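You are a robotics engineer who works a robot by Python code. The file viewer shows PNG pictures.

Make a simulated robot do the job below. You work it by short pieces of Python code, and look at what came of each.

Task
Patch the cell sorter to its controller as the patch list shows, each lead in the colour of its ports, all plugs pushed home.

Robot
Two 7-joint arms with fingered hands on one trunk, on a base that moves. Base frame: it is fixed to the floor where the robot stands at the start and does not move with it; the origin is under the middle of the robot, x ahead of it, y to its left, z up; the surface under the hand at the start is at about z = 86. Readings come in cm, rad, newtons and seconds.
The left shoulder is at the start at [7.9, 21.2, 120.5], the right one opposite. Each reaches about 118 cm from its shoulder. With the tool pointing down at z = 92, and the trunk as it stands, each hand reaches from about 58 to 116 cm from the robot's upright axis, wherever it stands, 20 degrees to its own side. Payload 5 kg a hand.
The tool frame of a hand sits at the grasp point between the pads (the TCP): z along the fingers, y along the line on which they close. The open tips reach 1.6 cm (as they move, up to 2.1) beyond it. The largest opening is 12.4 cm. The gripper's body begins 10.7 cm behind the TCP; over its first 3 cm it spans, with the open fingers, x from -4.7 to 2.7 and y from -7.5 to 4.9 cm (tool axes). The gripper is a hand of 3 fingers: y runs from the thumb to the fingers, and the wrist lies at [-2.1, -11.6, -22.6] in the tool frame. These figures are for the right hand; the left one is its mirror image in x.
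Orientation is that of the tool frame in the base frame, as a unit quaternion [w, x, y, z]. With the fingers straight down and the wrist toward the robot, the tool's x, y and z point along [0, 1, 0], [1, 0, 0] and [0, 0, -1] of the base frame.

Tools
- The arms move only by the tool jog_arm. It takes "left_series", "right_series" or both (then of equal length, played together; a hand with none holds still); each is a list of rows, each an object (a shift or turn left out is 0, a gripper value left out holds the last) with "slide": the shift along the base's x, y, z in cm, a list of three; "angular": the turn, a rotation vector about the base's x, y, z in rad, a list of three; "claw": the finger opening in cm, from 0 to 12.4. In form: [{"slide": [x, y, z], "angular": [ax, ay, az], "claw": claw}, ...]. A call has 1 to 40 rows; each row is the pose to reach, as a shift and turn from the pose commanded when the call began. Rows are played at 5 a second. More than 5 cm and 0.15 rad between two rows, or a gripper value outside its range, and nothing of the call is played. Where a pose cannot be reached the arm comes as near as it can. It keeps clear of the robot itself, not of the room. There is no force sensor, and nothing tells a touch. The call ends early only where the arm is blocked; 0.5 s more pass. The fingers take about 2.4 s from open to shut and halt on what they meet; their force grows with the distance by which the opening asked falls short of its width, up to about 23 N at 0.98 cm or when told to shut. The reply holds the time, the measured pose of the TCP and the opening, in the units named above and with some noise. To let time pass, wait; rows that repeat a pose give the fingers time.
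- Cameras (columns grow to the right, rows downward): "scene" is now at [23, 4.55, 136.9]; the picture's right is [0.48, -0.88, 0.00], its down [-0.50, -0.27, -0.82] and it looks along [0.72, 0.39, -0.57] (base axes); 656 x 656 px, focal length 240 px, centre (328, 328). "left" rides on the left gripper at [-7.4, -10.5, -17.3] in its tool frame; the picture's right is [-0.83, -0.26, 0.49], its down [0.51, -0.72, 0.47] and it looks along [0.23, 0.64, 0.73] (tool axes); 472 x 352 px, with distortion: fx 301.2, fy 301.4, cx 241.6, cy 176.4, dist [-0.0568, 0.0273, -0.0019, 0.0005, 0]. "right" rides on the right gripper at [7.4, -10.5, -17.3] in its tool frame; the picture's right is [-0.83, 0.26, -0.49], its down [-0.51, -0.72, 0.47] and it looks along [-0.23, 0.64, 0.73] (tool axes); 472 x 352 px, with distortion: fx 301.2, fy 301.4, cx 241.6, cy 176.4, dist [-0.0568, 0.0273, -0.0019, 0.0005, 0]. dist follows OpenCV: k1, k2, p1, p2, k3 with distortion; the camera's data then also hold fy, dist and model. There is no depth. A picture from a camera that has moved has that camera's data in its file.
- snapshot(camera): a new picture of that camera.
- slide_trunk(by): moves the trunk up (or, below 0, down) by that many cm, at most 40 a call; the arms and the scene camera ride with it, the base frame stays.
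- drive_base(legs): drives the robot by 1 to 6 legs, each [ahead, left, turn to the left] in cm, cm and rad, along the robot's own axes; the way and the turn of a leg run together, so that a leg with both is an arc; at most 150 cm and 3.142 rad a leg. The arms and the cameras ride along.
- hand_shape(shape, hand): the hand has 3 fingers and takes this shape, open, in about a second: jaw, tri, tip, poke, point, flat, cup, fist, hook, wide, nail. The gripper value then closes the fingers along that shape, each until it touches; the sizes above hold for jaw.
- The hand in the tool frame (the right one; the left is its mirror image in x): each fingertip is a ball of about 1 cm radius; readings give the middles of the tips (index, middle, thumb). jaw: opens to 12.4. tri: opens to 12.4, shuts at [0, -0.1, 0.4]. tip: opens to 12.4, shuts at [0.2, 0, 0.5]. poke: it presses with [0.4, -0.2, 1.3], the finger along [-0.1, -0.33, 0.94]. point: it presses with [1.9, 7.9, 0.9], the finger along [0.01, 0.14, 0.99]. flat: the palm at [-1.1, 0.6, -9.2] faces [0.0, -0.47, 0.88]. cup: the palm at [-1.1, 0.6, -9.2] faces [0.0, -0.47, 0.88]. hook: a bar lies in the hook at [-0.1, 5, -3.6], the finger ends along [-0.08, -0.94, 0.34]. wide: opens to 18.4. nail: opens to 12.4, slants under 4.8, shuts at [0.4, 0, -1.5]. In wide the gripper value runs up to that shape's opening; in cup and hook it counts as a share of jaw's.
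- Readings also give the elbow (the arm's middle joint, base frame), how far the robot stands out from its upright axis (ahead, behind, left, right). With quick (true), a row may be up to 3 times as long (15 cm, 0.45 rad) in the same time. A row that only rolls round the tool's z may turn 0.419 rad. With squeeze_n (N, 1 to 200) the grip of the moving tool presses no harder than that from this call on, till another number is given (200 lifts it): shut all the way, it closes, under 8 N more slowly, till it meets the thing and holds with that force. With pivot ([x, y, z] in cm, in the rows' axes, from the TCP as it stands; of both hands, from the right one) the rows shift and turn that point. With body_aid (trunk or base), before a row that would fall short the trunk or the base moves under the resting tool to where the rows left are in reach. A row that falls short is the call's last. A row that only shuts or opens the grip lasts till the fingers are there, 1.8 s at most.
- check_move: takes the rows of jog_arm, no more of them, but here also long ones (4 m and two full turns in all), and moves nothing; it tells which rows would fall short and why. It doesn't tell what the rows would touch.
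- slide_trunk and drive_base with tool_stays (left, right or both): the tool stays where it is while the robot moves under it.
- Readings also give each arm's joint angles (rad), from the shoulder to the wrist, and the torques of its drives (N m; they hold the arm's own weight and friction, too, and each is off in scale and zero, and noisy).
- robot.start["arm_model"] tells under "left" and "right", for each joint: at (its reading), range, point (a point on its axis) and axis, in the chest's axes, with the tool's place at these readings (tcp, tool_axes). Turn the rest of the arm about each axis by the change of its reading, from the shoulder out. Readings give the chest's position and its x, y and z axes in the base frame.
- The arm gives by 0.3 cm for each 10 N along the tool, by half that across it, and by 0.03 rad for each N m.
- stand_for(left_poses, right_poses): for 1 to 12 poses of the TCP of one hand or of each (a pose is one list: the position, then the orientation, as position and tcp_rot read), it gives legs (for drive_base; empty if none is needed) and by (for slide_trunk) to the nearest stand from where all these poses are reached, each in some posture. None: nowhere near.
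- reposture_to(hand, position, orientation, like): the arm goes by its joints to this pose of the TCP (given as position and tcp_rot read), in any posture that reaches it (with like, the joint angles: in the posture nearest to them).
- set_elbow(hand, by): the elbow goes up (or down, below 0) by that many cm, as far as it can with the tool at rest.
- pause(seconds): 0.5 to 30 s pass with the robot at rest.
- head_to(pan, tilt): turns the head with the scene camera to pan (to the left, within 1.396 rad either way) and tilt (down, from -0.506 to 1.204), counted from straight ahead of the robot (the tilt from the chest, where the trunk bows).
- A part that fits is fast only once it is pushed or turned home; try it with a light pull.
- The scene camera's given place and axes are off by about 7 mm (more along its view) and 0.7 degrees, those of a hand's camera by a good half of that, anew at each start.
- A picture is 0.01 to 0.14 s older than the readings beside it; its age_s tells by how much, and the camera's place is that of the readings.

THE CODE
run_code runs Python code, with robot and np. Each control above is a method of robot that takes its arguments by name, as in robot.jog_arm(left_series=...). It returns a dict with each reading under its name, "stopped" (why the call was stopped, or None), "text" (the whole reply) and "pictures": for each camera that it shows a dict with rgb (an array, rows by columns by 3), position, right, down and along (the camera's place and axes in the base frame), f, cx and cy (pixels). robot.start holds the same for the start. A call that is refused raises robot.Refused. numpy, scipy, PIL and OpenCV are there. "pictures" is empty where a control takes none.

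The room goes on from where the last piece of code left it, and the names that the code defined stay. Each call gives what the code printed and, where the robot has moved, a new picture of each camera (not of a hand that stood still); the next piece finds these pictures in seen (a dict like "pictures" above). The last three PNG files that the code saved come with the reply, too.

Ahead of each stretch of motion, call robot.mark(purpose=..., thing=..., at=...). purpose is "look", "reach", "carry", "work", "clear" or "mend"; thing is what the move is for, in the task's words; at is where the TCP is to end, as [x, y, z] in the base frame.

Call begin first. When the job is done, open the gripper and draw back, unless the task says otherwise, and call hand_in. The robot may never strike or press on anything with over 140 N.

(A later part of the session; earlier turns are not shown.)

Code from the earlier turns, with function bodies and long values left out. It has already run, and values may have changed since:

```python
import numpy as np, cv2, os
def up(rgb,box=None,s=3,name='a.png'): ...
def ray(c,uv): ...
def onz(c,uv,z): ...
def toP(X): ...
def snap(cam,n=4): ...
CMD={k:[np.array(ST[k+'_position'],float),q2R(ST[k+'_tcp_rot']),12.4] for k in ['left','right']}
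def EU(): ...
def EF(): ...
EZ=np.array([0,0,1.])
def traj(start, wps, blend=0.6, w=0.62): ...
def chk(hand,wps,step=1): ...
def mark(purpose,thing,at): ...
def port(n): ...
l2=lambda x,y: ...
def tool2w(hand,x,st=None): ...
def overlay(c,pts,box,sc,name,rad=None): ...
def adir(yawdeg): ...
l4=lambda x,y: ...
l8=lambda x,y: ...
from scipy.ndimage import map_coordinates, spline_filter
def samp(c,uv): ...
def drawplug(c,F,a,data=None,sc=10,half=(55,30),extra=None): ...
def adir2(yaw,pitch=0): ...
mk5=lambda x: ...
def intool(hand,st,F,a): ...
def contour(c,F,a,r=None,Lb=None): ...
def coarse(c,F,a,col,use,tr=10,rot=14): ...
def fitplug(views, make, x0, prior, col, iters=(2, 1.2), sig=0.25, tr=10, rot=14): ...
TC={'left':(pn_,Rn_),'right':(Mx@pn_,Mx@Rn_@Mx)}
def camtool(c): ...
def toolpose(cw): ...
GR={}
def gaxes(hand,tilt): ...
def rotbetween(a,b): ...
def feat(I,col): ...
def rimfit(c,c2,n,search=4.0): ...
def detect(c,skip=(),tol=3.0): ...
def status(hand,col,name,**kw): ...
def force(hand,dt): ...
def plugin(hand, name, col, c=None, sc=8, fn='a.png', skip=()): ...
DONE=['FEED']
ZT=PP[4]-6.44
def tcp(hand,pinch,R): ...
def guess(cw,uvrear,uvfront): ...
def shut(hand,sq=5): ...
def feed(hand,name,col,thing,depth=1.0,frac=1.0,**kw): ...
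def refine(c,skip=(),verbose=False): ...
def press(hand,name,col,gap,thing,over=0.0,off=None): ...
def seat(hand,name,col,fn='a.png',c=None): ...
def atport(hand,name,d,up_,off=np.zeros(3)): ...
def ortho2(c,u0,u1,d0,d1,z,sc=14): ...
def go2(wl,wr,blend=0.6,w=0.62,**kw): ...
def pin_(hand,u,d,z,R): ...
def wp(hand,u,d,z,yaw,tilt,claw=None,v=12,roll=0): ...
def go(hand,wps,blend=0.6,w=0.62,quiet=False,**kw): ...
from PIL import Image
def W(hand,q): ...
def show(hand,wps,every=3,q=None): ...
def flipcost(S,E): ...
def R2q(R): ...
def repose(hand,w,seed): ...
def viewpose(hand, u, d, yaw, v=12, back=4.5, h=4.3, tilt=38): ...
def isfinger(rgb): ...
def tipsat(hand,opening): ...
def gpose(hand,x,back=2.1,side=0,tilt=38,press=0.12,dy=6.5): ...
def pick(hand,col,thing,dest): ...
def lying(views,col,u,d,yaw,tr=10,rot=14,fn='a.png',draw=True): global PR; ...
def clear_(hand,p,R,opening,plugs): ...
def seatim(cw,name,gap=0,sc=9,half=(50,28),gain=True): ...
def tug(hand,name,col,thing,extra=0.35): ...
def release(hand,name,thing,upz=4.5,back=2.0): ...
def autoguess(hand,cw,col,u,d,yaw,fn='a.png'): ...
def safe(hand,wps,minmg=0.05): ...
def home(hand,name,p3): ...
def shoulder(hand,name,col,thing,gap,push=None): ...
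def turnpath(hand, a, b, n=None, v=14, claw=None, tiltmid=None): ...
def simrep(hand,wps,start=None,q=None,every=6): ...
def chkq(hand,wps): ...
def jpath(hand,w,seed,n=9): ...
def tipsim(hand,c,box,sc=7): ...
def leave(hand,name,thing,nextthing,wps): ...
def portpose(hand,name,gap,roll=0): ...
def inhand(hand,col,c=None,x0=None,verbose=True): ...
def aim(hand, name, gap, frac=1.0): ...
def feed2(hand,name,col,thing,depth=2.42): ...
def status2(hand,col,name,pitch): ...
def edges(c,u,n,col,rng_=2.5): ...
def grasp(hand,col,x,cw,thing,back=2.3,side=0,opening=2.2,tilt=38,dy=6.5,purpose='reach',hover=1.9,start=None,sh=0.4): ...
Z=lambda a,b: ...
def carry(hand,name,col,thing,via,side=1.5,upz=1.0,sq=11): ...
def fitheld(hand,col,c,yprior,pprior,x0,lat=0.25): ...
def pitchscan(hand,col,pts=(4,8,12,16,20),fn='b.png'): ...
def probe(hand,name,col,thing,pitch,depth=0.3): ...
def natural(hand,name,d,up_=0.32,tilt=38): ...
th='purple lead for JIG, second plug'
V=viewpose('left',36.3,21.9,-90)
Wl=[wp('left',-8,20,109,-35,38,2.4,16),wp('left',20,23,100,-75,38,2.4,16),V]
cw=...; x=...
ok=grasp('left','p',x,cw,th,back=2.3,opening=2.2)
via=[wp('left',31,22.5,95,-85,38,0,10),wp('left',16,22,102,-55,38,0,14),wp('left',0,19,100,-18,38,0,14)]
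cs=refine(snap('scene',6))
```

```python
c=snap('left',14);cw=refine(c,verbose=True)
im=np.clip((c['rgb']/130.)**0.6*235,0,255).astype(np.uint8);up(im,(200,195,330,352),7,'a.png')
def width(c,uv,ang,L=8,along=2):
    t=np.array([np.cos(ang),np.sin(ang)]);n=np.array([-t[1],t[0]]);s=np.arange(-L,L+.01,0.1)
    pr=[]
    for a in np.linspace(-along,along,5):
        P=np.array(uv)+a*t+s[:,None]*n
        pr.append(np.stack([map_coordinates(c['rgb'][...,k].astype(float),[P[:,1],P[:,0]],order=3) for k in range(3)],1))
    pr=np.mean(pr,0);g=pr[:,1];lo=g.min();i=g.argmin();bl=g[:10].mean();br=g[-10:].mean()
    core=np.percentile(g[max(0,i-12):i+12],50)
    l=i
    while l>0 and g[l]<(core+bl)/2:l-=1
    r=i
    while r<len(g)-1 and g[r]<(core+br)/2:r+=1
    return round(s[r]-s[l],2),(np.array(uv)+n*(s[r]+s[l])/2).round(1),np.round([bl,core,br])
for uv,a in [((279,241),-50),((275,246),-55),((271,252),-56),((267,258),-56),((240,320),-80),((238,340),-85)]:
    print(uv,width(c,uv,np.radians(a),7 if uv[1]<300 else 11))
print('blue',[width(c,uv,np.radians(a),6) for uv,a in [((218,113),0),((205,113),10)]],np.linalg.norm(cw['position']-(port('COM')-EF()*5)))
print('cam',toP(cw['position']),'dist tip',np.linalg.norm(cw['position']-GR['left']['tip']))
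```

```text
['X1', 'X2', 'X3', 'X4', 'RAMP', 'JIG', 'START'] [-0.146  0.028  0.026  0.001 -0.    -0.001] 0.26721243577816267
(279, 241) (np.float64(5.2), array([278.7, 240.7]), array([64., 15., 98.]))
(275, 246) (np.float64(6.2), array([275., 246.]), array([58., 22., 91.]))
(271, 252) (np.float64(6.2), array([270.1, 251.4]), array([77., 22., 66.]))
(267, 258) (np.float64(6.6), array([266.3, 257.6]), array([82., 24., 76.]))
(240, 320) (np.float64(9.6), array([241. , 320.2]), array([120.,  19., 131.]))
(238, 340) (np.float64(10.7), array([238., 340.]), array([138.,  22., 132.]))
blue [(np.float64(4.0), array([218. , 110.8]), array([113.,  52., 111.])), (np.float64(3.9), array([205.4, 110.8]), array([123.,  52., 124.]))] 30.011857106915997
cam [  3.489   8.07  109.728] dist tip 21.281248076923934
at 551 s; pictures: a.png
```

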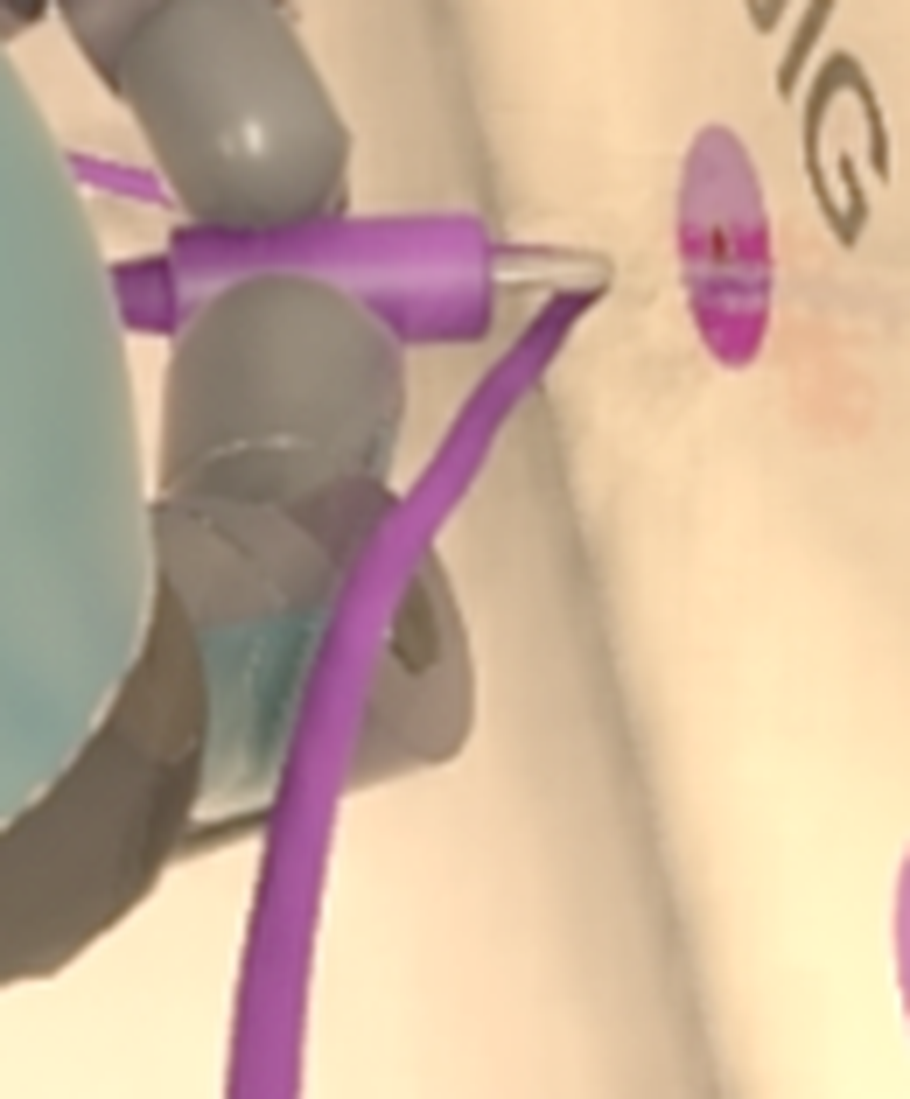

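```python
pI,RI=CMD['left'][0].copy(),CMD['left'][1].copy()
Wm=[(pI+EZ*7.5-EF()*0.8-EU()*0.5,None,0,8)]
mark('mend',th+', free its cord from the front of the thumb',Wm[-1][0])
if safe('left',Wm): go('left',Wm,blend=0.3)
c=snap('left',6);im=np.clip((c['rgb']/150.)**0.7*235,0,255).astype(np.uint8);up(im,(100,100,400,352),4,'a.png')
```

```text
8 rows; every row is in reach
left fingertips at the last pose, as now bent (base frame): [[83.5, 61.5, 100.4], [79.6, 58.3, 103.6], [84.2, 59.0, 100.3]]
sim: err 0.0 margin 0.25 |q2| range 0.44 0.46 elbow z min 126 q end [ 2.39  0.46 -2.08  1.78 -2.04  1.76  0.08]
left t 553.2 stop None P [-7.89  4.89 98.97] meas-cmd [-0.14 -0.07  0.05] rot [-0.006 -0.003 -0.001] gap 0.37 q [2.318, 0.49, -1.991, 1.782, -2.105, 1.813, 0.051]
at 553 s; pictures: scene, left, a.png
```

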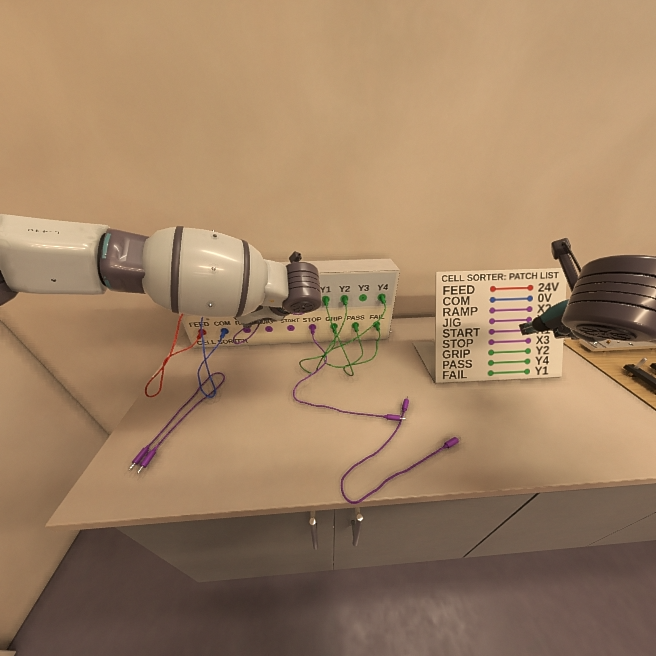

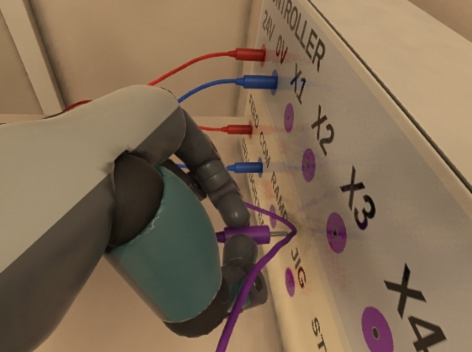

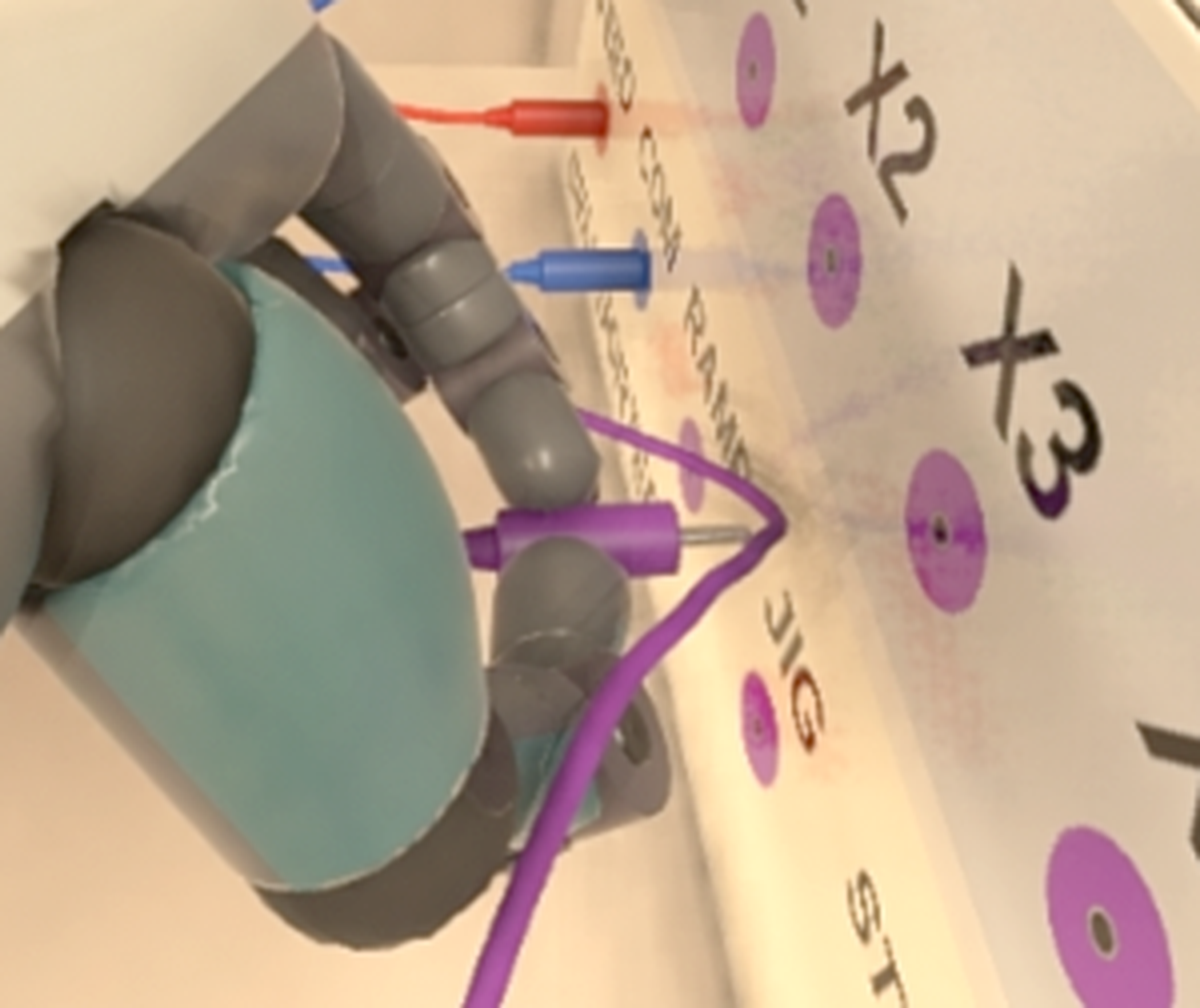

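```python
p=CMD['left'][0].copy()
Wm=[(p-EF()*12-EZ*1.0,None,0,10)]
mark('mend',th+', free its cord from the thumb',Wm[-1][0])
if safe('left',Wm): go('left',Wm,blend=0.3)
c=snap('left',6);im=np.clip((c['rgb']/170.)**0.7*235,0,255).astype(np.uint8);up(im,(0,0,472,352),2.5 if False else 3,'a.png')
cs=refine(snap('scene',6));up(cs['rgb'],(180,260,380,430),5,'b.png')
```

```text
10 rows; every row is in reach
left fingertips at the last pose, as now bent (base frame): [[72.0, 58.0, 99.4], [68.2, 54.8, 102.6], [72.8, 55.4, 99.3]]
sim: err 0.0 margin 0.19 |q2| range 0.47 0.49 elbow z min 131 q end [ 2.46  0.49 -2.15  2.09 -1.96  1.82  0.34]
left t 555.2 stop None P [-7.67 16.98 97.93] meas-cmd [0.07 0.02 0.01] rot [-0.002 -0.006 -0.002] gap 0.37 q [2.416, 0.511, -2.101, 2.094, -1.993, 1.857, 0.323]
at 555 s; pictures: scene, left, a.png, b.png
```

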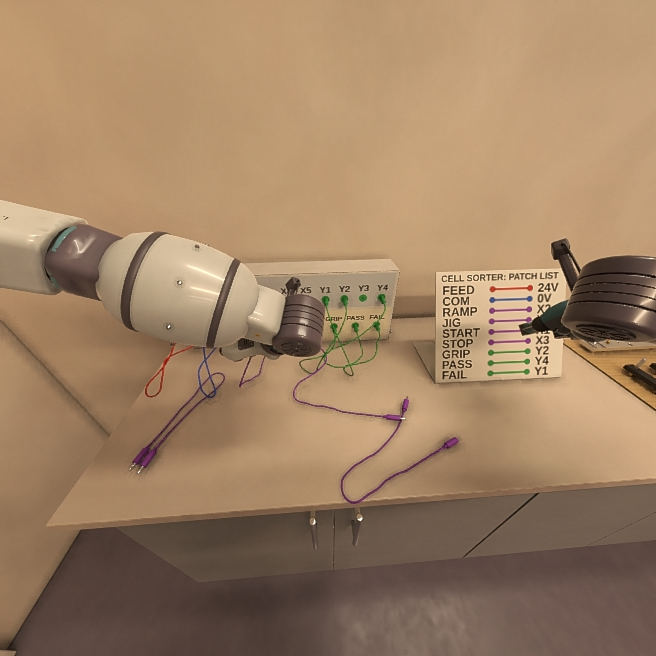

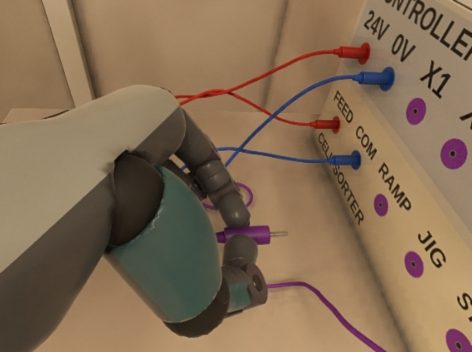

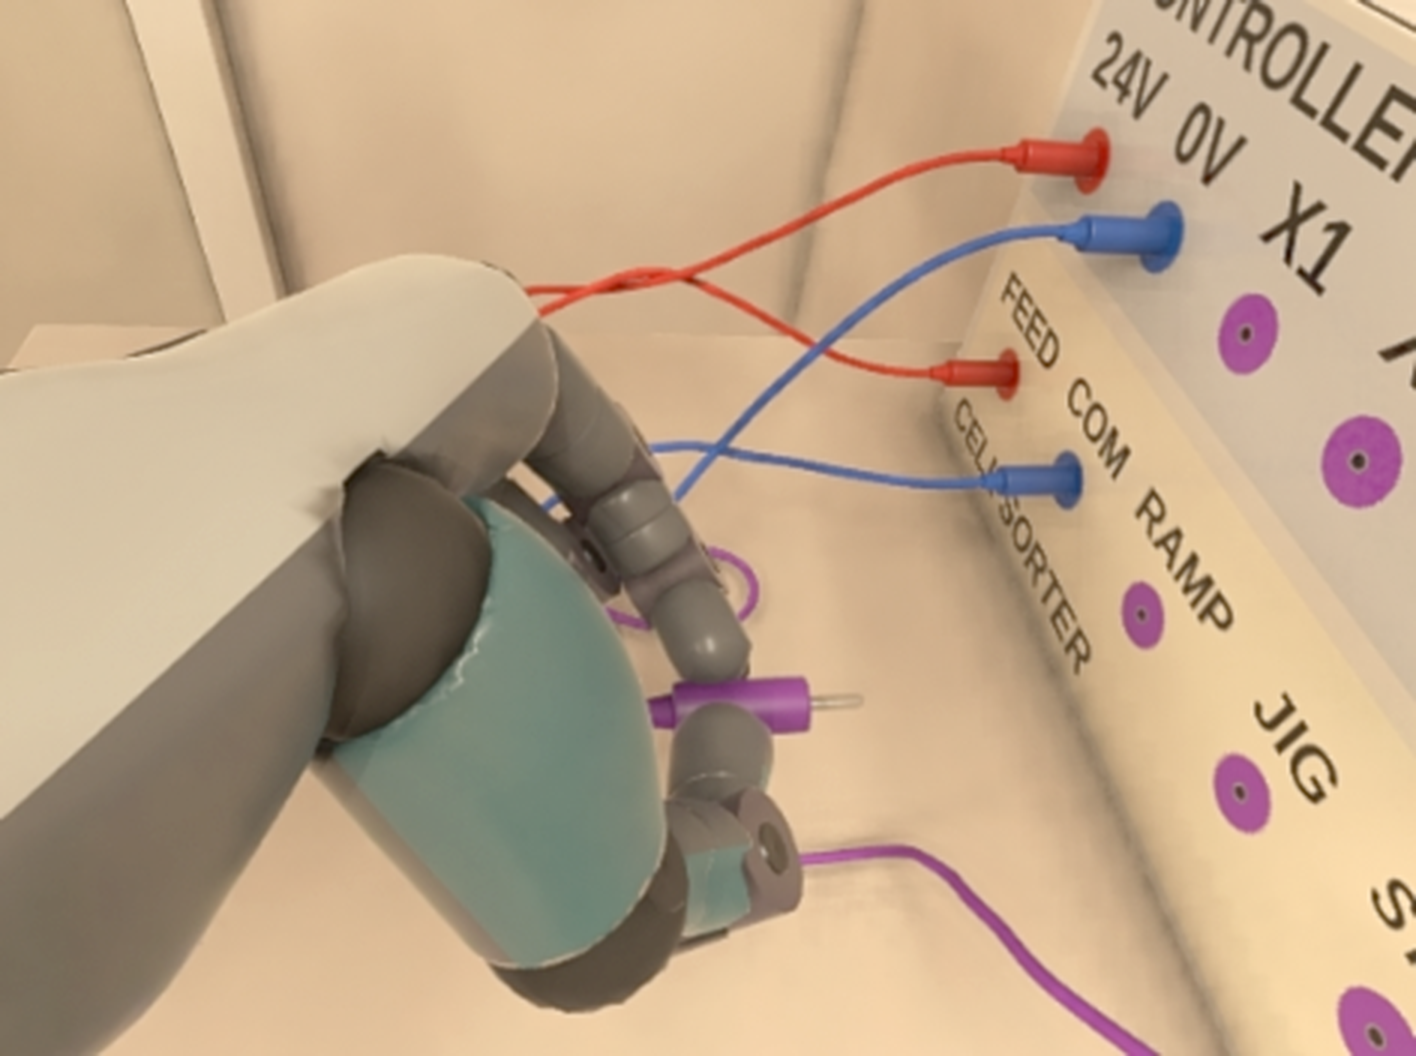

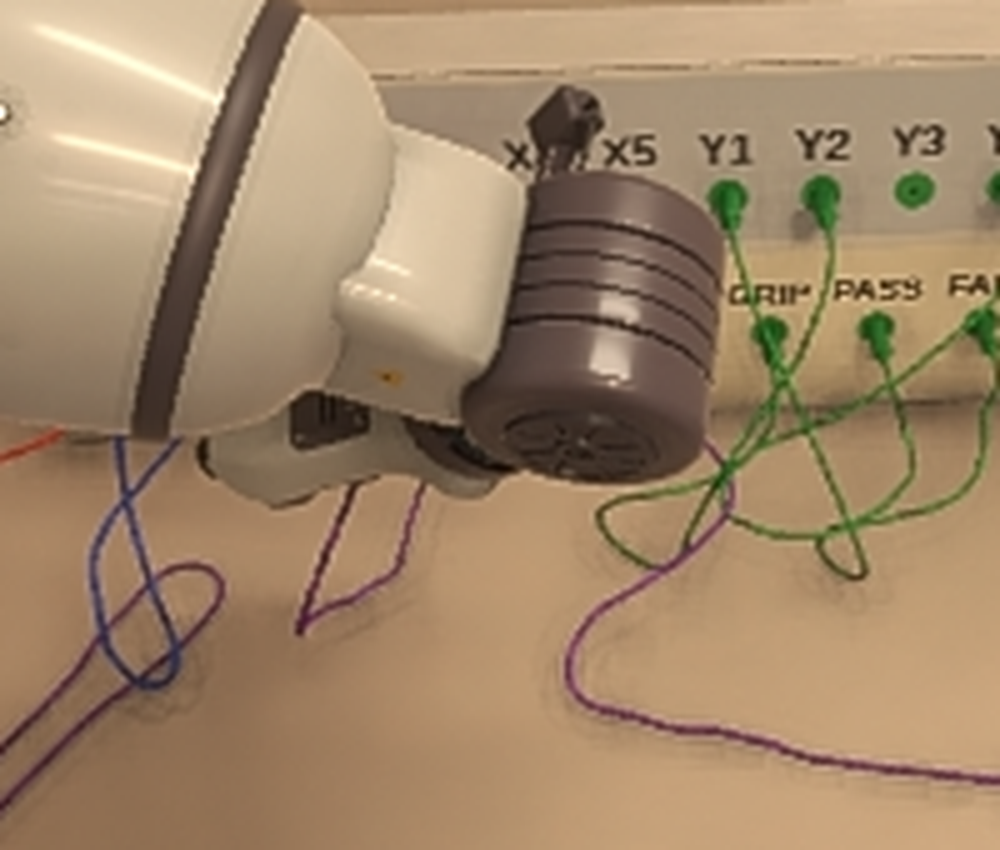

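```python
c=snap('left',14);cw=refine(c,verbose=True)
for uv,a in [((378,346),38),((360,335),35),((345,322),48),((332,307),48),((319,293),45),((303,284),10),((290,284),-3),((276,286),-3)]:
    w,p,_=width(c,uv,np.radians(a),6,1.5);D=0.4*301/w
    r_=ray(cw,p);r_=np.ravel(r_);r_=r_/(r_@cw['along'])
    print(uv,w,toP(cw['position']+r_*D).round(1),' table:',toP(onz(cw,p,ZT+0.2)).round(1))
```

```text
['X1', 'X2', 'RAMP', 'JIG'] [ 0.033 -0.041  0.003  0.001  0.    -0.   ] 0.05927720818755233
Traceback (most recent call last):
  File "code200", line 4, in <module>
    r_=ray(cw,p);r_=np.ravel(r_);r_=r_/(r_@cw['along'])
                                        ~~^~~~~~~~~~~~
ValueError: matmul: Input operand 1 has a mismatch in its core dimension 0, with gufunc signature (n?,k),(k,m?)->(n?,m?) (size 3 is different from 6)
at 555 s; pictures: none, as the robot has not moved
```

```python
def atdepth(cw,p,D):
    r_=np.ravel(ray(cw,p))[3:];return cw['position']+r_/(r_@cw['along'])*D
for uv,a in [((378,346),38),((360,335),35),((345,322),48),((332,307),48),((319,293),45),((303,284),10),((290,284),-3),((276,286),-3)]:
    w,p,_=width(c,uv,np.radians(a),6,1.5);D=0.4*301/w
    print(uv,w,toP(atdepth(cw,p,D)).round(1),' table:',toP(onz(cw,p,ZT+0.2)).round(1))
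```

```text
(378, 346) 5.7 [-0.6  7.6 93.8]  table: [-1.7  3.2 86.4]
(360, 335) 6.1 [-1.1  9.6 95.7]  table: [-3.   4.5 86.4]
(345, 322) 5.7 [-2.3  9.9 94.8]  table: [-4.3  5.6 86.4]
(332, 307) 5.2 [-3.8  9.8 93.4]  table: [-5.9  6.4 86.4]
(319, 293) 4.6 [-5.8  9.5 91.1]  table: [-7.5  7.3 86.4]
(303, 284) 4.1 [-7.8  9.6 88.6]  table: [-8.7  8.7 86.4]
(290, 284) 4.5 [-7.1 11.7 90.9]  table: [-8.8 10.1 86.4]
(276, 286) 4.3 [-7.6 12.6 89.4]  table: [-8.8 11.7 86.4]
at 555 s; pictures: none, as the robot has not moved
```

```python
pI,RI=portpose('left','JIG',1.2)
Wm=[(pI+EZ*7.0-EF()*1.5,RI,0,10),(pI+EZ*3.5,RI,0,7),(pI,RI,0,5)]
mark('carry',th+' to JIG',pI)
if safe('left',Wm): go('left',Wm,blend=0.4);g=status('left','p','JIG')
```

```text
15 rows; every row is in reach
left fingertips at the last pose, as now bent (base frame): [[84.4, 61.2, 93.0], [80.5, 58.1, 96.3], [85.1, 58.7, 93.0]]
sim: err 0.0 margin 0.17 |q2| range 0.42 0.5 elbow z min 128 q end [ 2.27  0.42 -2.11  1.72 -2.11  1.71  0.13]
left t 558.4 stop None P [-7.27  4.16 91.49] meas-cmd [-0.02 -0.04 -0.04] rot [-0.002  0.001 -0.002] gap 0.29 q [2.297, 0.408, -2.143, 1.719, -2.091, 1.684, 0.147]
in hand: ahead,y,up,yaw,pitch [ 2.13  0.04 -0.33 -6.68  1.45] sd [0.01 0.02 0.03 0.4  1.02] rms 0.24 n 24 tips [[-0.57, 0.98, -1.41], [-0.29, -1.49, -1.57]]
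['X1', 'X2', 'X3', 'X4', 'RAMP', 'JIG', 'START'] [-0.011 -0.048  0.01   0.     0.    -0.   ] 0.14678568974864703
tip-port u,d,z [0.03 1.19 0.1 ] axis yaw,pitch [0.3 1.5] tool(cam)-cmd [ 0.02 -0.02  0.02]
at 559 s; pictures: scene, left, a.png
```

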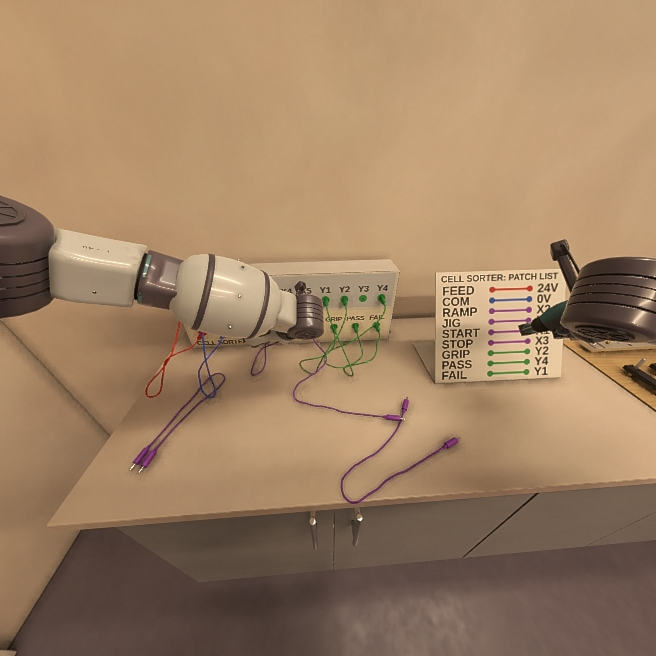

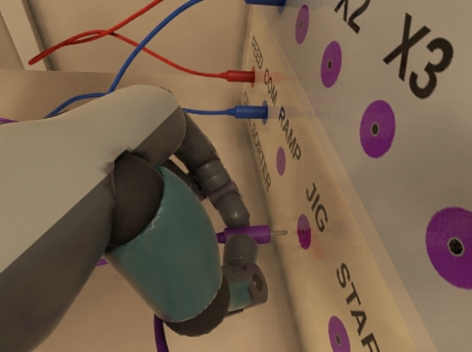

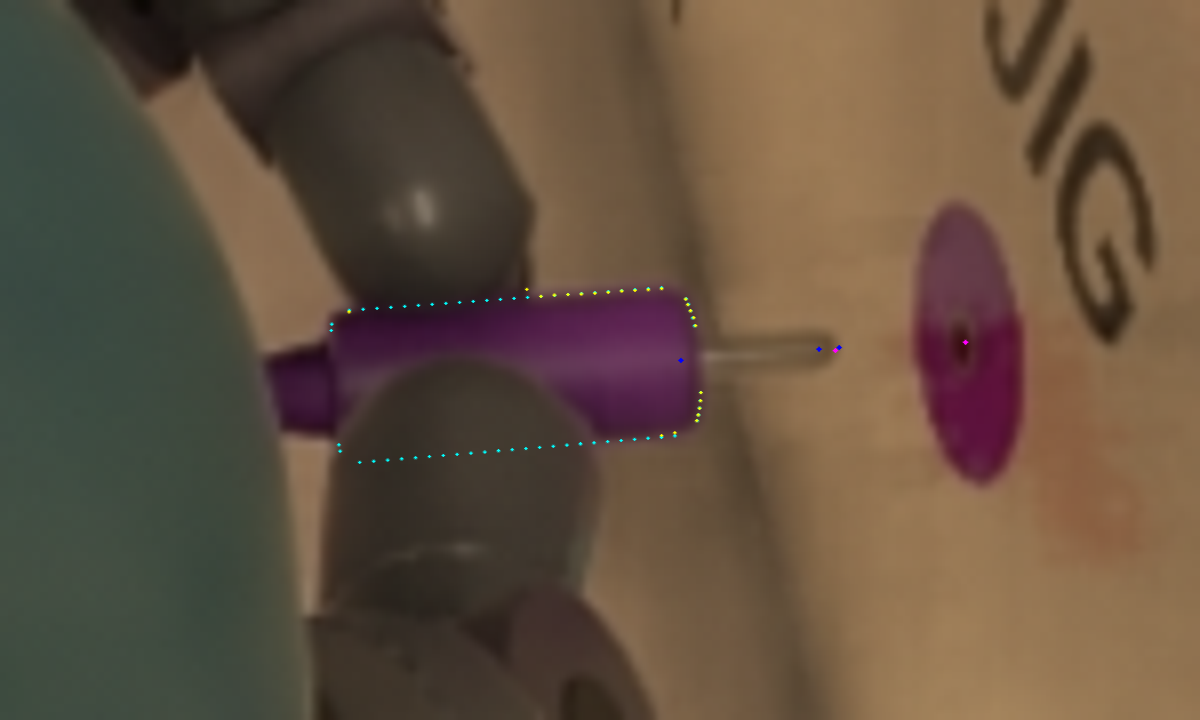

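```python
ok=feed2('left','JIG','p',th);print(ok)
```

```text
left t 560.4 stop None P [-7.34  2.56 91.41] meas-cmd [-0.04  0.16 -0.08] rot [-0.003 -0.     0.   ] gap 0.31 q [2.288, 0.398, -2.142, 1.67, -2.094, 1.665, 0.115]
in hand: ahead,y,up,yaw,pitch [ 2.09  0.12 -0.32 -6.81  1.27] sd [0.01 0.02 0.03 0.39 0.85] rms 0.07 n 23 tips [[-0.57, 0.98, -1.41], [-0.18, -1.62, -1.58]]
entered [-0.01 -0.4   0.04] force [0.2 3.2 1.2]
left t 562.1 stop None P [-7.19  1.22 91.73] meas-cmd [0.11 0.64 0.21] rot [-0.003 -0.     0.   ] gap 0.18 q [2.281, 0.386, -2.138, 1.625, -2.094, 1.651, 0.087]
force [ 0.2 12.   2.3] [[-0.64, 1.07, -1.27], [1.23, -0.35, -6.97], [0.13, -1.43, -1.73]]
['X1', 'X2', 'X3', 'X4'] [ 0.132  0.095 -0.037  0.001 -0.    -0.   ] 0.23307363611247922
True
at 562 s; pictures: scene, left, b.png, a.png
```

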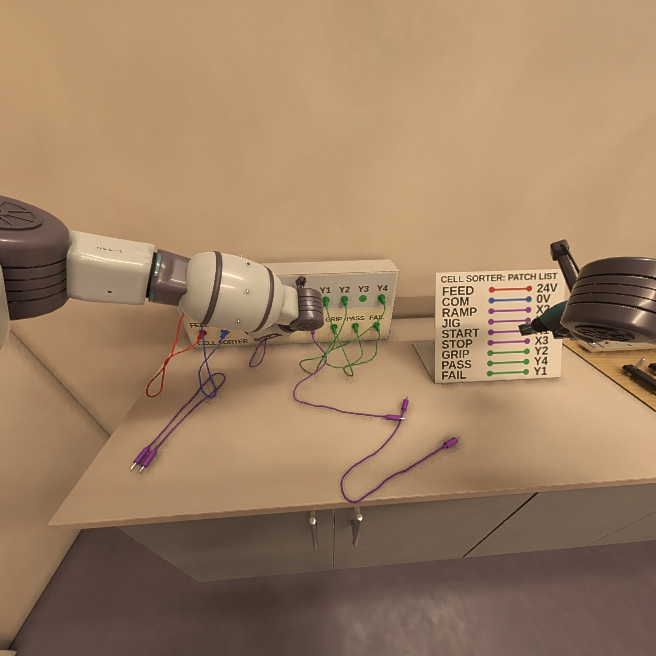

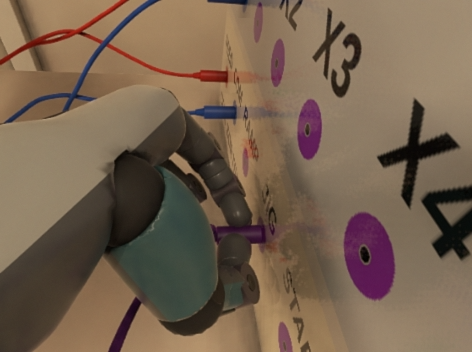

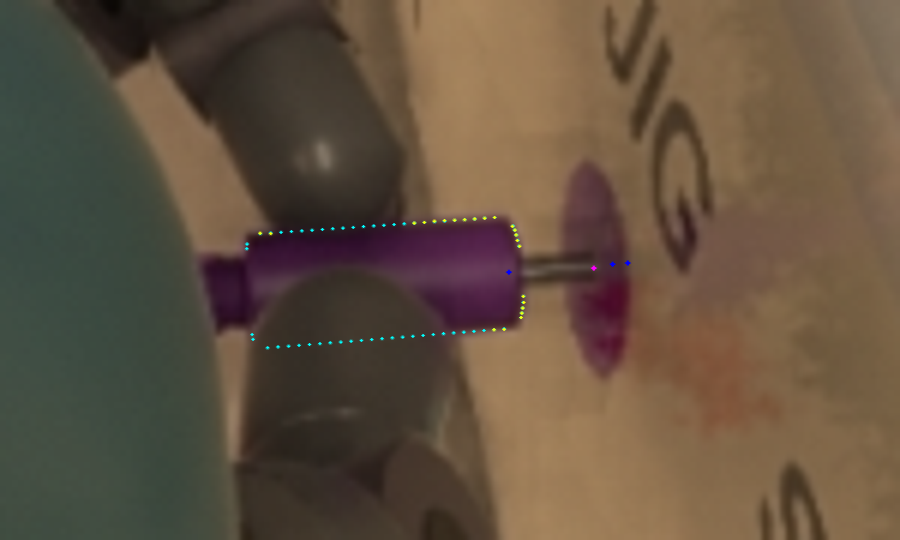

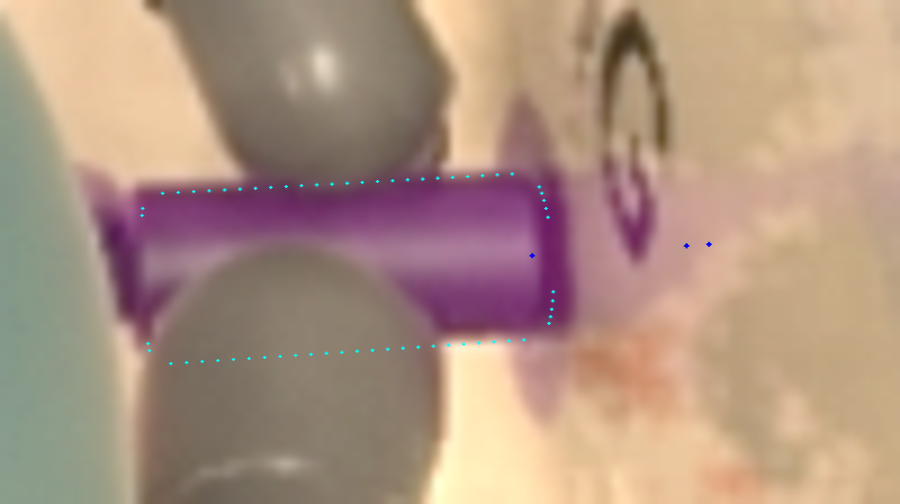

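```python
Image.fromarray(tug('left','JIG','p',th,0.4)).save('a.png')
cs=refine(snap('scene',6));Image.fromarray(ortho2(cs,-45,45,-2,50,ZT+0.3,14)).save('b.png')
```

```text
left t 563.6 stop None P [-7.16  1.46 91.63] meas-cmd [ 0.13 -0.16  0.11] rot [-0.003 -0.     0.   ] gap 0.1 q [2.285, 0.391, -2.136, 1.641, -2.098, 1.656, 0.096]
pull force [-1.9 -4.8 -0.4]
['X1', 'X2', 'X3', 'X4'] [ 0.035  0.006 -0.032 -0.001 -0.    -0.   ] 0.05744121867815011
at 564 s; pictures: scene, a.png, b.png
```

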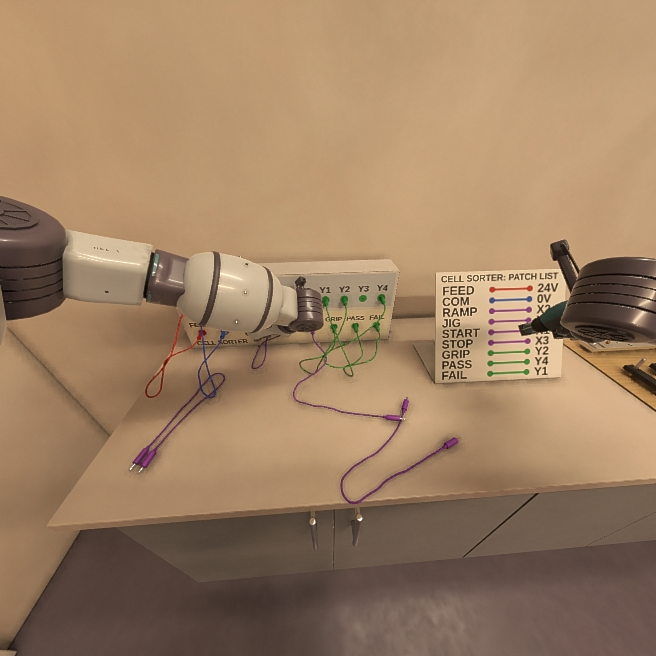

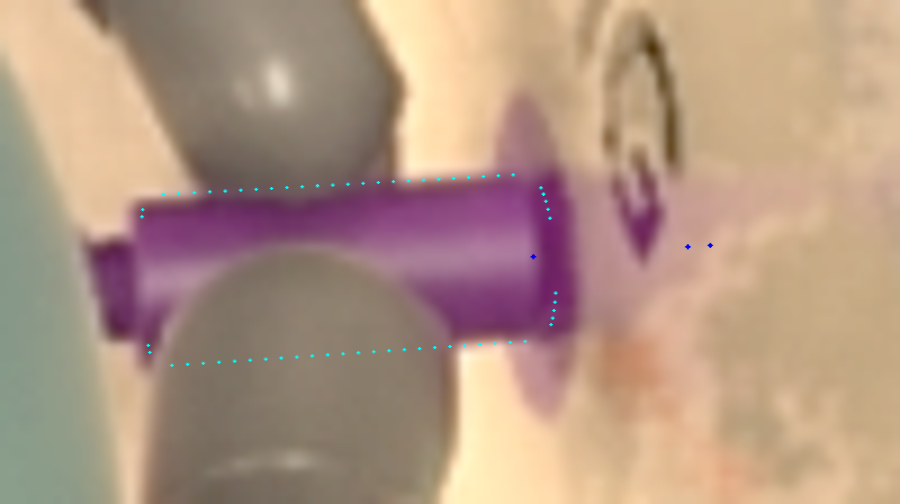

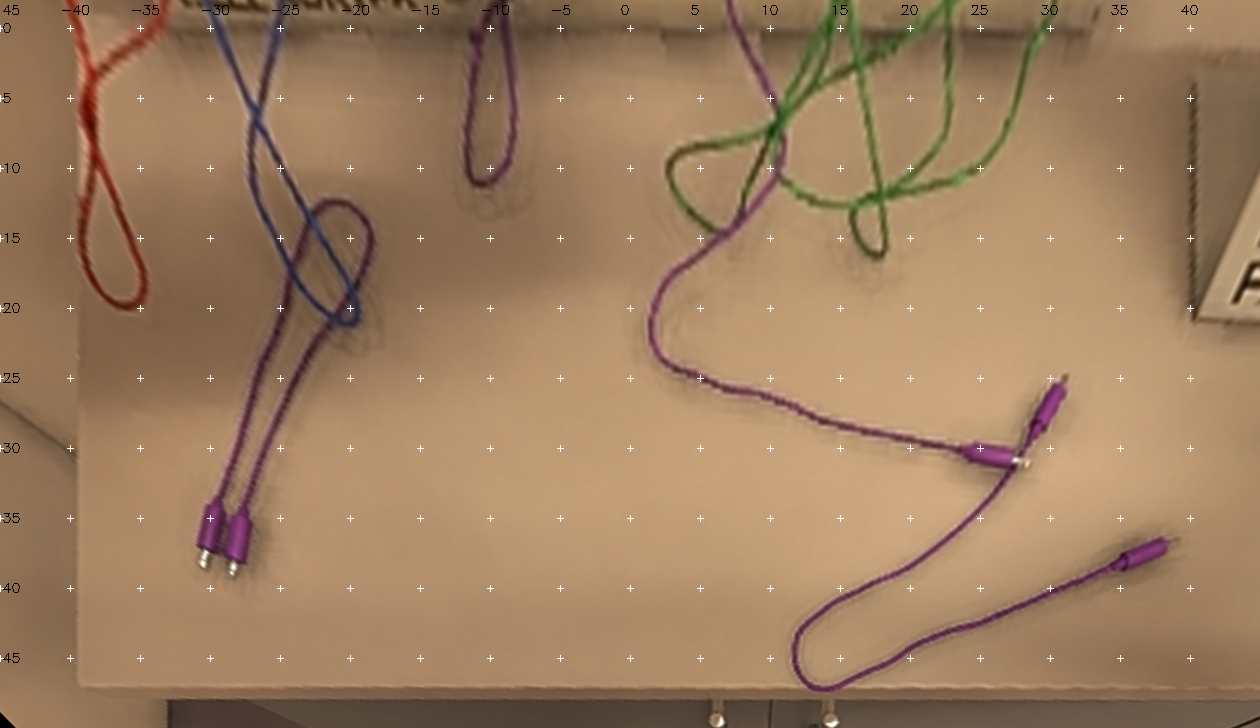

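```python
DONE.append('JIG')
W0=[(None,None,2.4,5,0.5),(CMD['left'][0]+EZ*2-EF()*0.5,None,2.4,6),(CMD['left'][0]+EZ*4.5-EF()*2,None,2.4,9)]
V=viewpose('left',-30.0,35.6,171,back=6.5)
Wl=[wp('left',-11,12,106,15,38,2.4,14),wp('left',-20,22,106,70,38,2.4,16),wp('left',-27,28,102,130,38,2.4,16),wp('left',-29,29,96,177,38,2.4,12),V]
o_=show('left',W0+Wl,3)
r=chk('left',W0+Wl)
```

```text
0 [-7.  2. 92.] [ 2.27  0.4  -2.12  1.65 -2.12  1.67  0.09] e 0.0 mg 0.33 elb [-29.  34. 128.] wr [  6.  16. 108.]
3 [-7.  2. 92.] [ 2.26  0.41 -2.09  1.65 -2.13  1.69  0.08] e 0.0 mg 0.31 elb [-29.  34. 127.] wr [  6.  16. 108.]
6 [-7.  3. 95.] [ 2.31  0.44 -2.08  1.72 -2.09  1.73  0.08] e 0.0 mg 0.28 elb [-30.  35. 130.] wr [  6.  17. 112.]
9 [ -9.   8. 101.] [ 2.42  0.49 -2.09  1.84 -1.98  1.81  0.16] e 0.0 mg 0.19 elb [-33.  37. 134.] wr [  5.  21. 117.]
12 [-12.  13. 104.] [ 2.52  0.5  -2.13  1.9  -1.78  1.9   0.32] e 0.0 mg 0.11 elb [-33.  39. 138.] wr [  4.  23. 121.]
15 [-16.  17. 105.] [ 2.57  0.47 -2.2   1.84 -1.51  1.95  0.58] e 0.0 mg 0.06 elb [-32.  39. 140.] wr [  3.  20. 121.]
18 [-20.  21. 104.] [ 2.57  0.5  -2.25  1.78 -1.27  1.99  0.83] e 0.0 mg 0.02 elb [-34.  40. 140.] wr [ -1.  17. 121.]
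21 [-22.  23. 104.] [ 2.54  0.56 -2.26  1.69 -1.07  2.01  1.07] e 0.11 mg 0.0 elb [-36.  40. 138.] wr [ -6.  13. 120.]
24 [-25.  26. 102.] [ 2.47  0.66 -2.21  1.61 -0.92  2.01  1.32] e 0.22 mg 0.0 elb [-40.  42. 134.] wr [-13.  10. 119.]
27 [-27.  28. 101.] [ 2.37  0.81 -2.09  1.56 -0.83  1.99  1.59] e 0.0 mg 0.02 elb [-46.  45. 129.] wr [-22.   9. 117.]
30 [-28.  29.  98.] [ 2.25  0.93 -1.96  1.52 -0.76  1.9   1.83] e 0.0 mg 0.11 elb [-50.  48. 125.] wr [-30.  10. 115.]
33 [-29.  29.  96.] [ 2.13  1.05 -1.83  1.51 -0.73  1.74  2.05] e 0.0 mg 0.26 elb [-53.  52. 121.] wr [-37.  12. 112.]
36 [-29.  30.  91.] [ 1.99  1.1  -1.74  1.51 -0.76  1.64  2.1 ] e 0.0 mg 0.37 elb [-54.  54. 118.] wr [-40.  14. 107.]
38 [-29.  30.  89.] [ 1.94  1.1  -1.71  1.5  -0.78  1.63  2.09] e 0.0 mg 0.38 elb [-54.  54. 117.] wr [-40.  14. 106.]
39 rows; every row is in reach
left fingertips at the last pose, as now bent (base frame): [[54.7, 72.8, 90.5], [59.3, 75.3, 93.9], [54.6, 75.4, 90.4]]
at 564 s; pictures: scene
```

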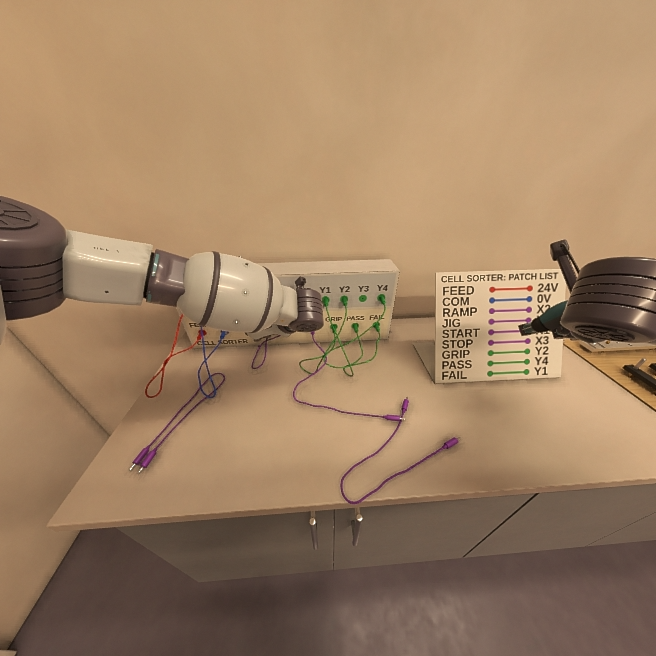

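```python
V=viewpose('left',-28.0,36.0,171,back=5.0,tilt=30)
Wl=[wp('left',-11,12,104,15,32,2.0,14),wp('left',-18,22,103,70,24,1.6,16),wp('left',-24,29,99,130,24,1.6,16),wp('left',-26.5,31,95,172,28,1.6,12),(V[0],V[1],1.6,8)]
o_=show('left',W0+Wl,3)
r=chk('left',W0+Wl)
tr=traj(CMD['left'],W0+Wl);print([toP(p+R@TC['left'][0]).round(0).tolist() for p,R,g in tr[::4]])
```

```text
0 [-7.  2. 92.] [ 2.27  0.4  -2.12  1.65 -2.12  1.67  0.09] e 0.0 mg 0.33 elb [-29.  34. 128.] wr [  6.  16. 108.]
3 [-7.  2. 92.] [ 2.26  0.41 -2.09  1.65 -2.13  1.69  0.08] e 0.0 mg 0.31 elb [-29.  34. 127.] wr [  6.  16. 108.]
6 [-7.  3. 95.] [ 2.31  0.44 -2.08  1.71 -2.09  1.73  0.08] e 0.0 mg 0.28 elb [-30.  35. 130.] wr [  6.  17. 112.]
9 [-10.   8. 100.] [ 2.41  0.49 -2.08  1.83 -1.94  1.81  0.12] e 0.0 mg 0.2 elb [-33.  37. 134.] wr [  5.  20. 117.]
12 [-12.  13. 102.] [ 2.49  0.51 -2.1   1.86 -1.7   1.88  0.26] e 0.0 mg 0.13 elb [-34.  39. 137.] wr [  4.  21. 121.]
15 [-15.  17. 102.] [ 2.51  0.51 -2.14  1.79 -1.43  1.92  0.5 ] e 0.0 mg 0.09 elb [-34.  39. 137.] wr [  2.  18. 121.]
18 [-18.  21. 101.] [ 2.5   0.56 -2.15  1.74 -1.2   1.94  0.74] e 0.0 mg 0.06 elb [-36.  40. 136.] wr [ -3.  15. 121.]
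21 [-20.  24. 100.] [ 2.45  0.65 -2.11  1.69 -1.04  1.94  1.01] e 0.0 mg 0.06 elb [-40.  41. 134.] wr [ -8.  13. 120.]
24 [-22.  26.  99.] [ 2.37  0.77 -2.03  1.67 -0.94  1.91  1.29] e 0.0 mg 0.1 elb [-44.  43. 130.] wr [-15.  12. 119.]
27 [-24.  29.  98.] [ 2.27  0.91 -1.92  1.67 -0.88  1.84  1.56] e 0.0 mg 0.17 elb [-49.  47. 126.] wr [-22.  13. 117.]
30 [-25.  30.  96.] [ 2.16  1.02 -1.81  1.66 -0.85  1.74  1.8 ] e 0.0 mg 0.27 elb [-52.  51. 123.] wr [-29.  14. 115.]
33 [-26.  31.  94.] [ 2.05  1.13 -1.71  1.68 -0.83  1.6   2.02] e 0.0 mg 0.41 elb [-55.  55. 120.] wr [-35.  17. 113.]
36 [-27.  32.  90.] [ 1.94  1.17 -1.65  1.67 -0.85  1.52  2.09] e 0.0 mg 0.49 elb [-56.  57. 118.] wr [-38.  18. 109.]
38 [-27.  32.  89.] [ 1.9   1.17 -1.62  1.66 -0.86  1.51  2.1 ] e 0.0 mg 0.49 elb [-56.  57. 117.] wr [-38.  18. 107.]
39 rows; every row is in reach
left fingertips at the last pose, as now bent (base frame): [[53.4, 70.5, 90.4], [57.5, 72.9, 94.5], [53.3, 73.2, 90.4]]
[[4.0, 5.0, 110.0], [4.0, 6.0, 111.0], [2.0, 9.0, 117.0], [-2.0, 11.0, 121.0], [-9.0, 11.0, 121.0], [-17.0, 13.0, 120.0], [-25.0, 16.0, 118.0], [-31.0, 22.0, 116.0], [-36.0, 26.0, 113.0], [-37.0, 29.0, 109.0]]
at 564 s; pictures: scene
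```

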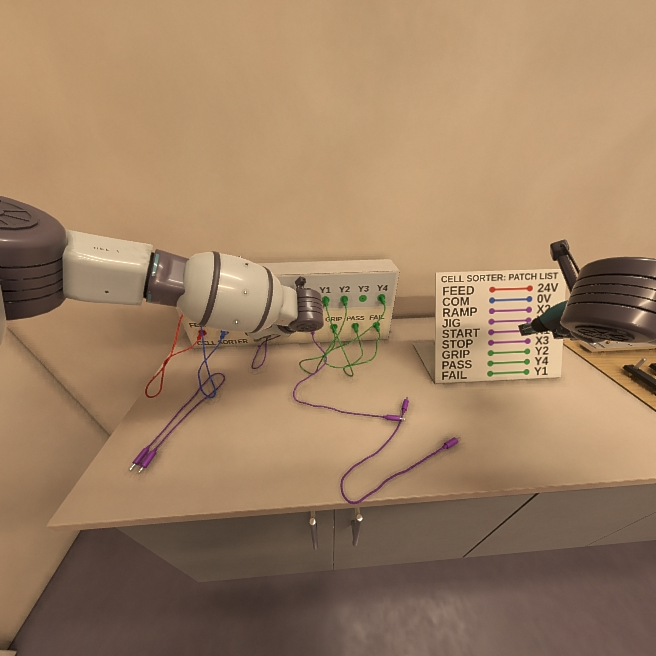

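```python
thn='purple lead for RAMP, first plug'
ok=leave('left','JIG',th,thn,Wl);th=thn
cw=refine(snap('left',6),verbose=True)
Image.fromarray(ortho2(cw,-38,-16,22,44,ZT+0.4,45)).save('a.png')
cs=refine(snap('scene',6));up(cs['rgb'],(220,280,480,510),4,'b.png')
```

```text
39 rows; every row is in reach
left fingertips at the last pose, as now bent (base frame): [[53.4, 70.5, 90.4], [57.5, 72.9, 94.5], [53.3, 73.2, 90.4]]
sim: err 0.0 margin 0.06 |q2| range 0.4 1.17 elbow z min 117 q end [ 1.9   1.17 -1.62  1.66 -0.86  1.51  2.1 ]
left t 573.5 stop None P [-27.21  31.52  88.88] meas-cmd [-0.01 -0.02 -0.09] rot [-0.001 -0.001 -0.004] gap 1.68 q [2.295, 1.114, -2.155, 1.655, -0.686, 1.382, 1.965]
at 574 s; pictures: scene, left, a.png, b.png
```

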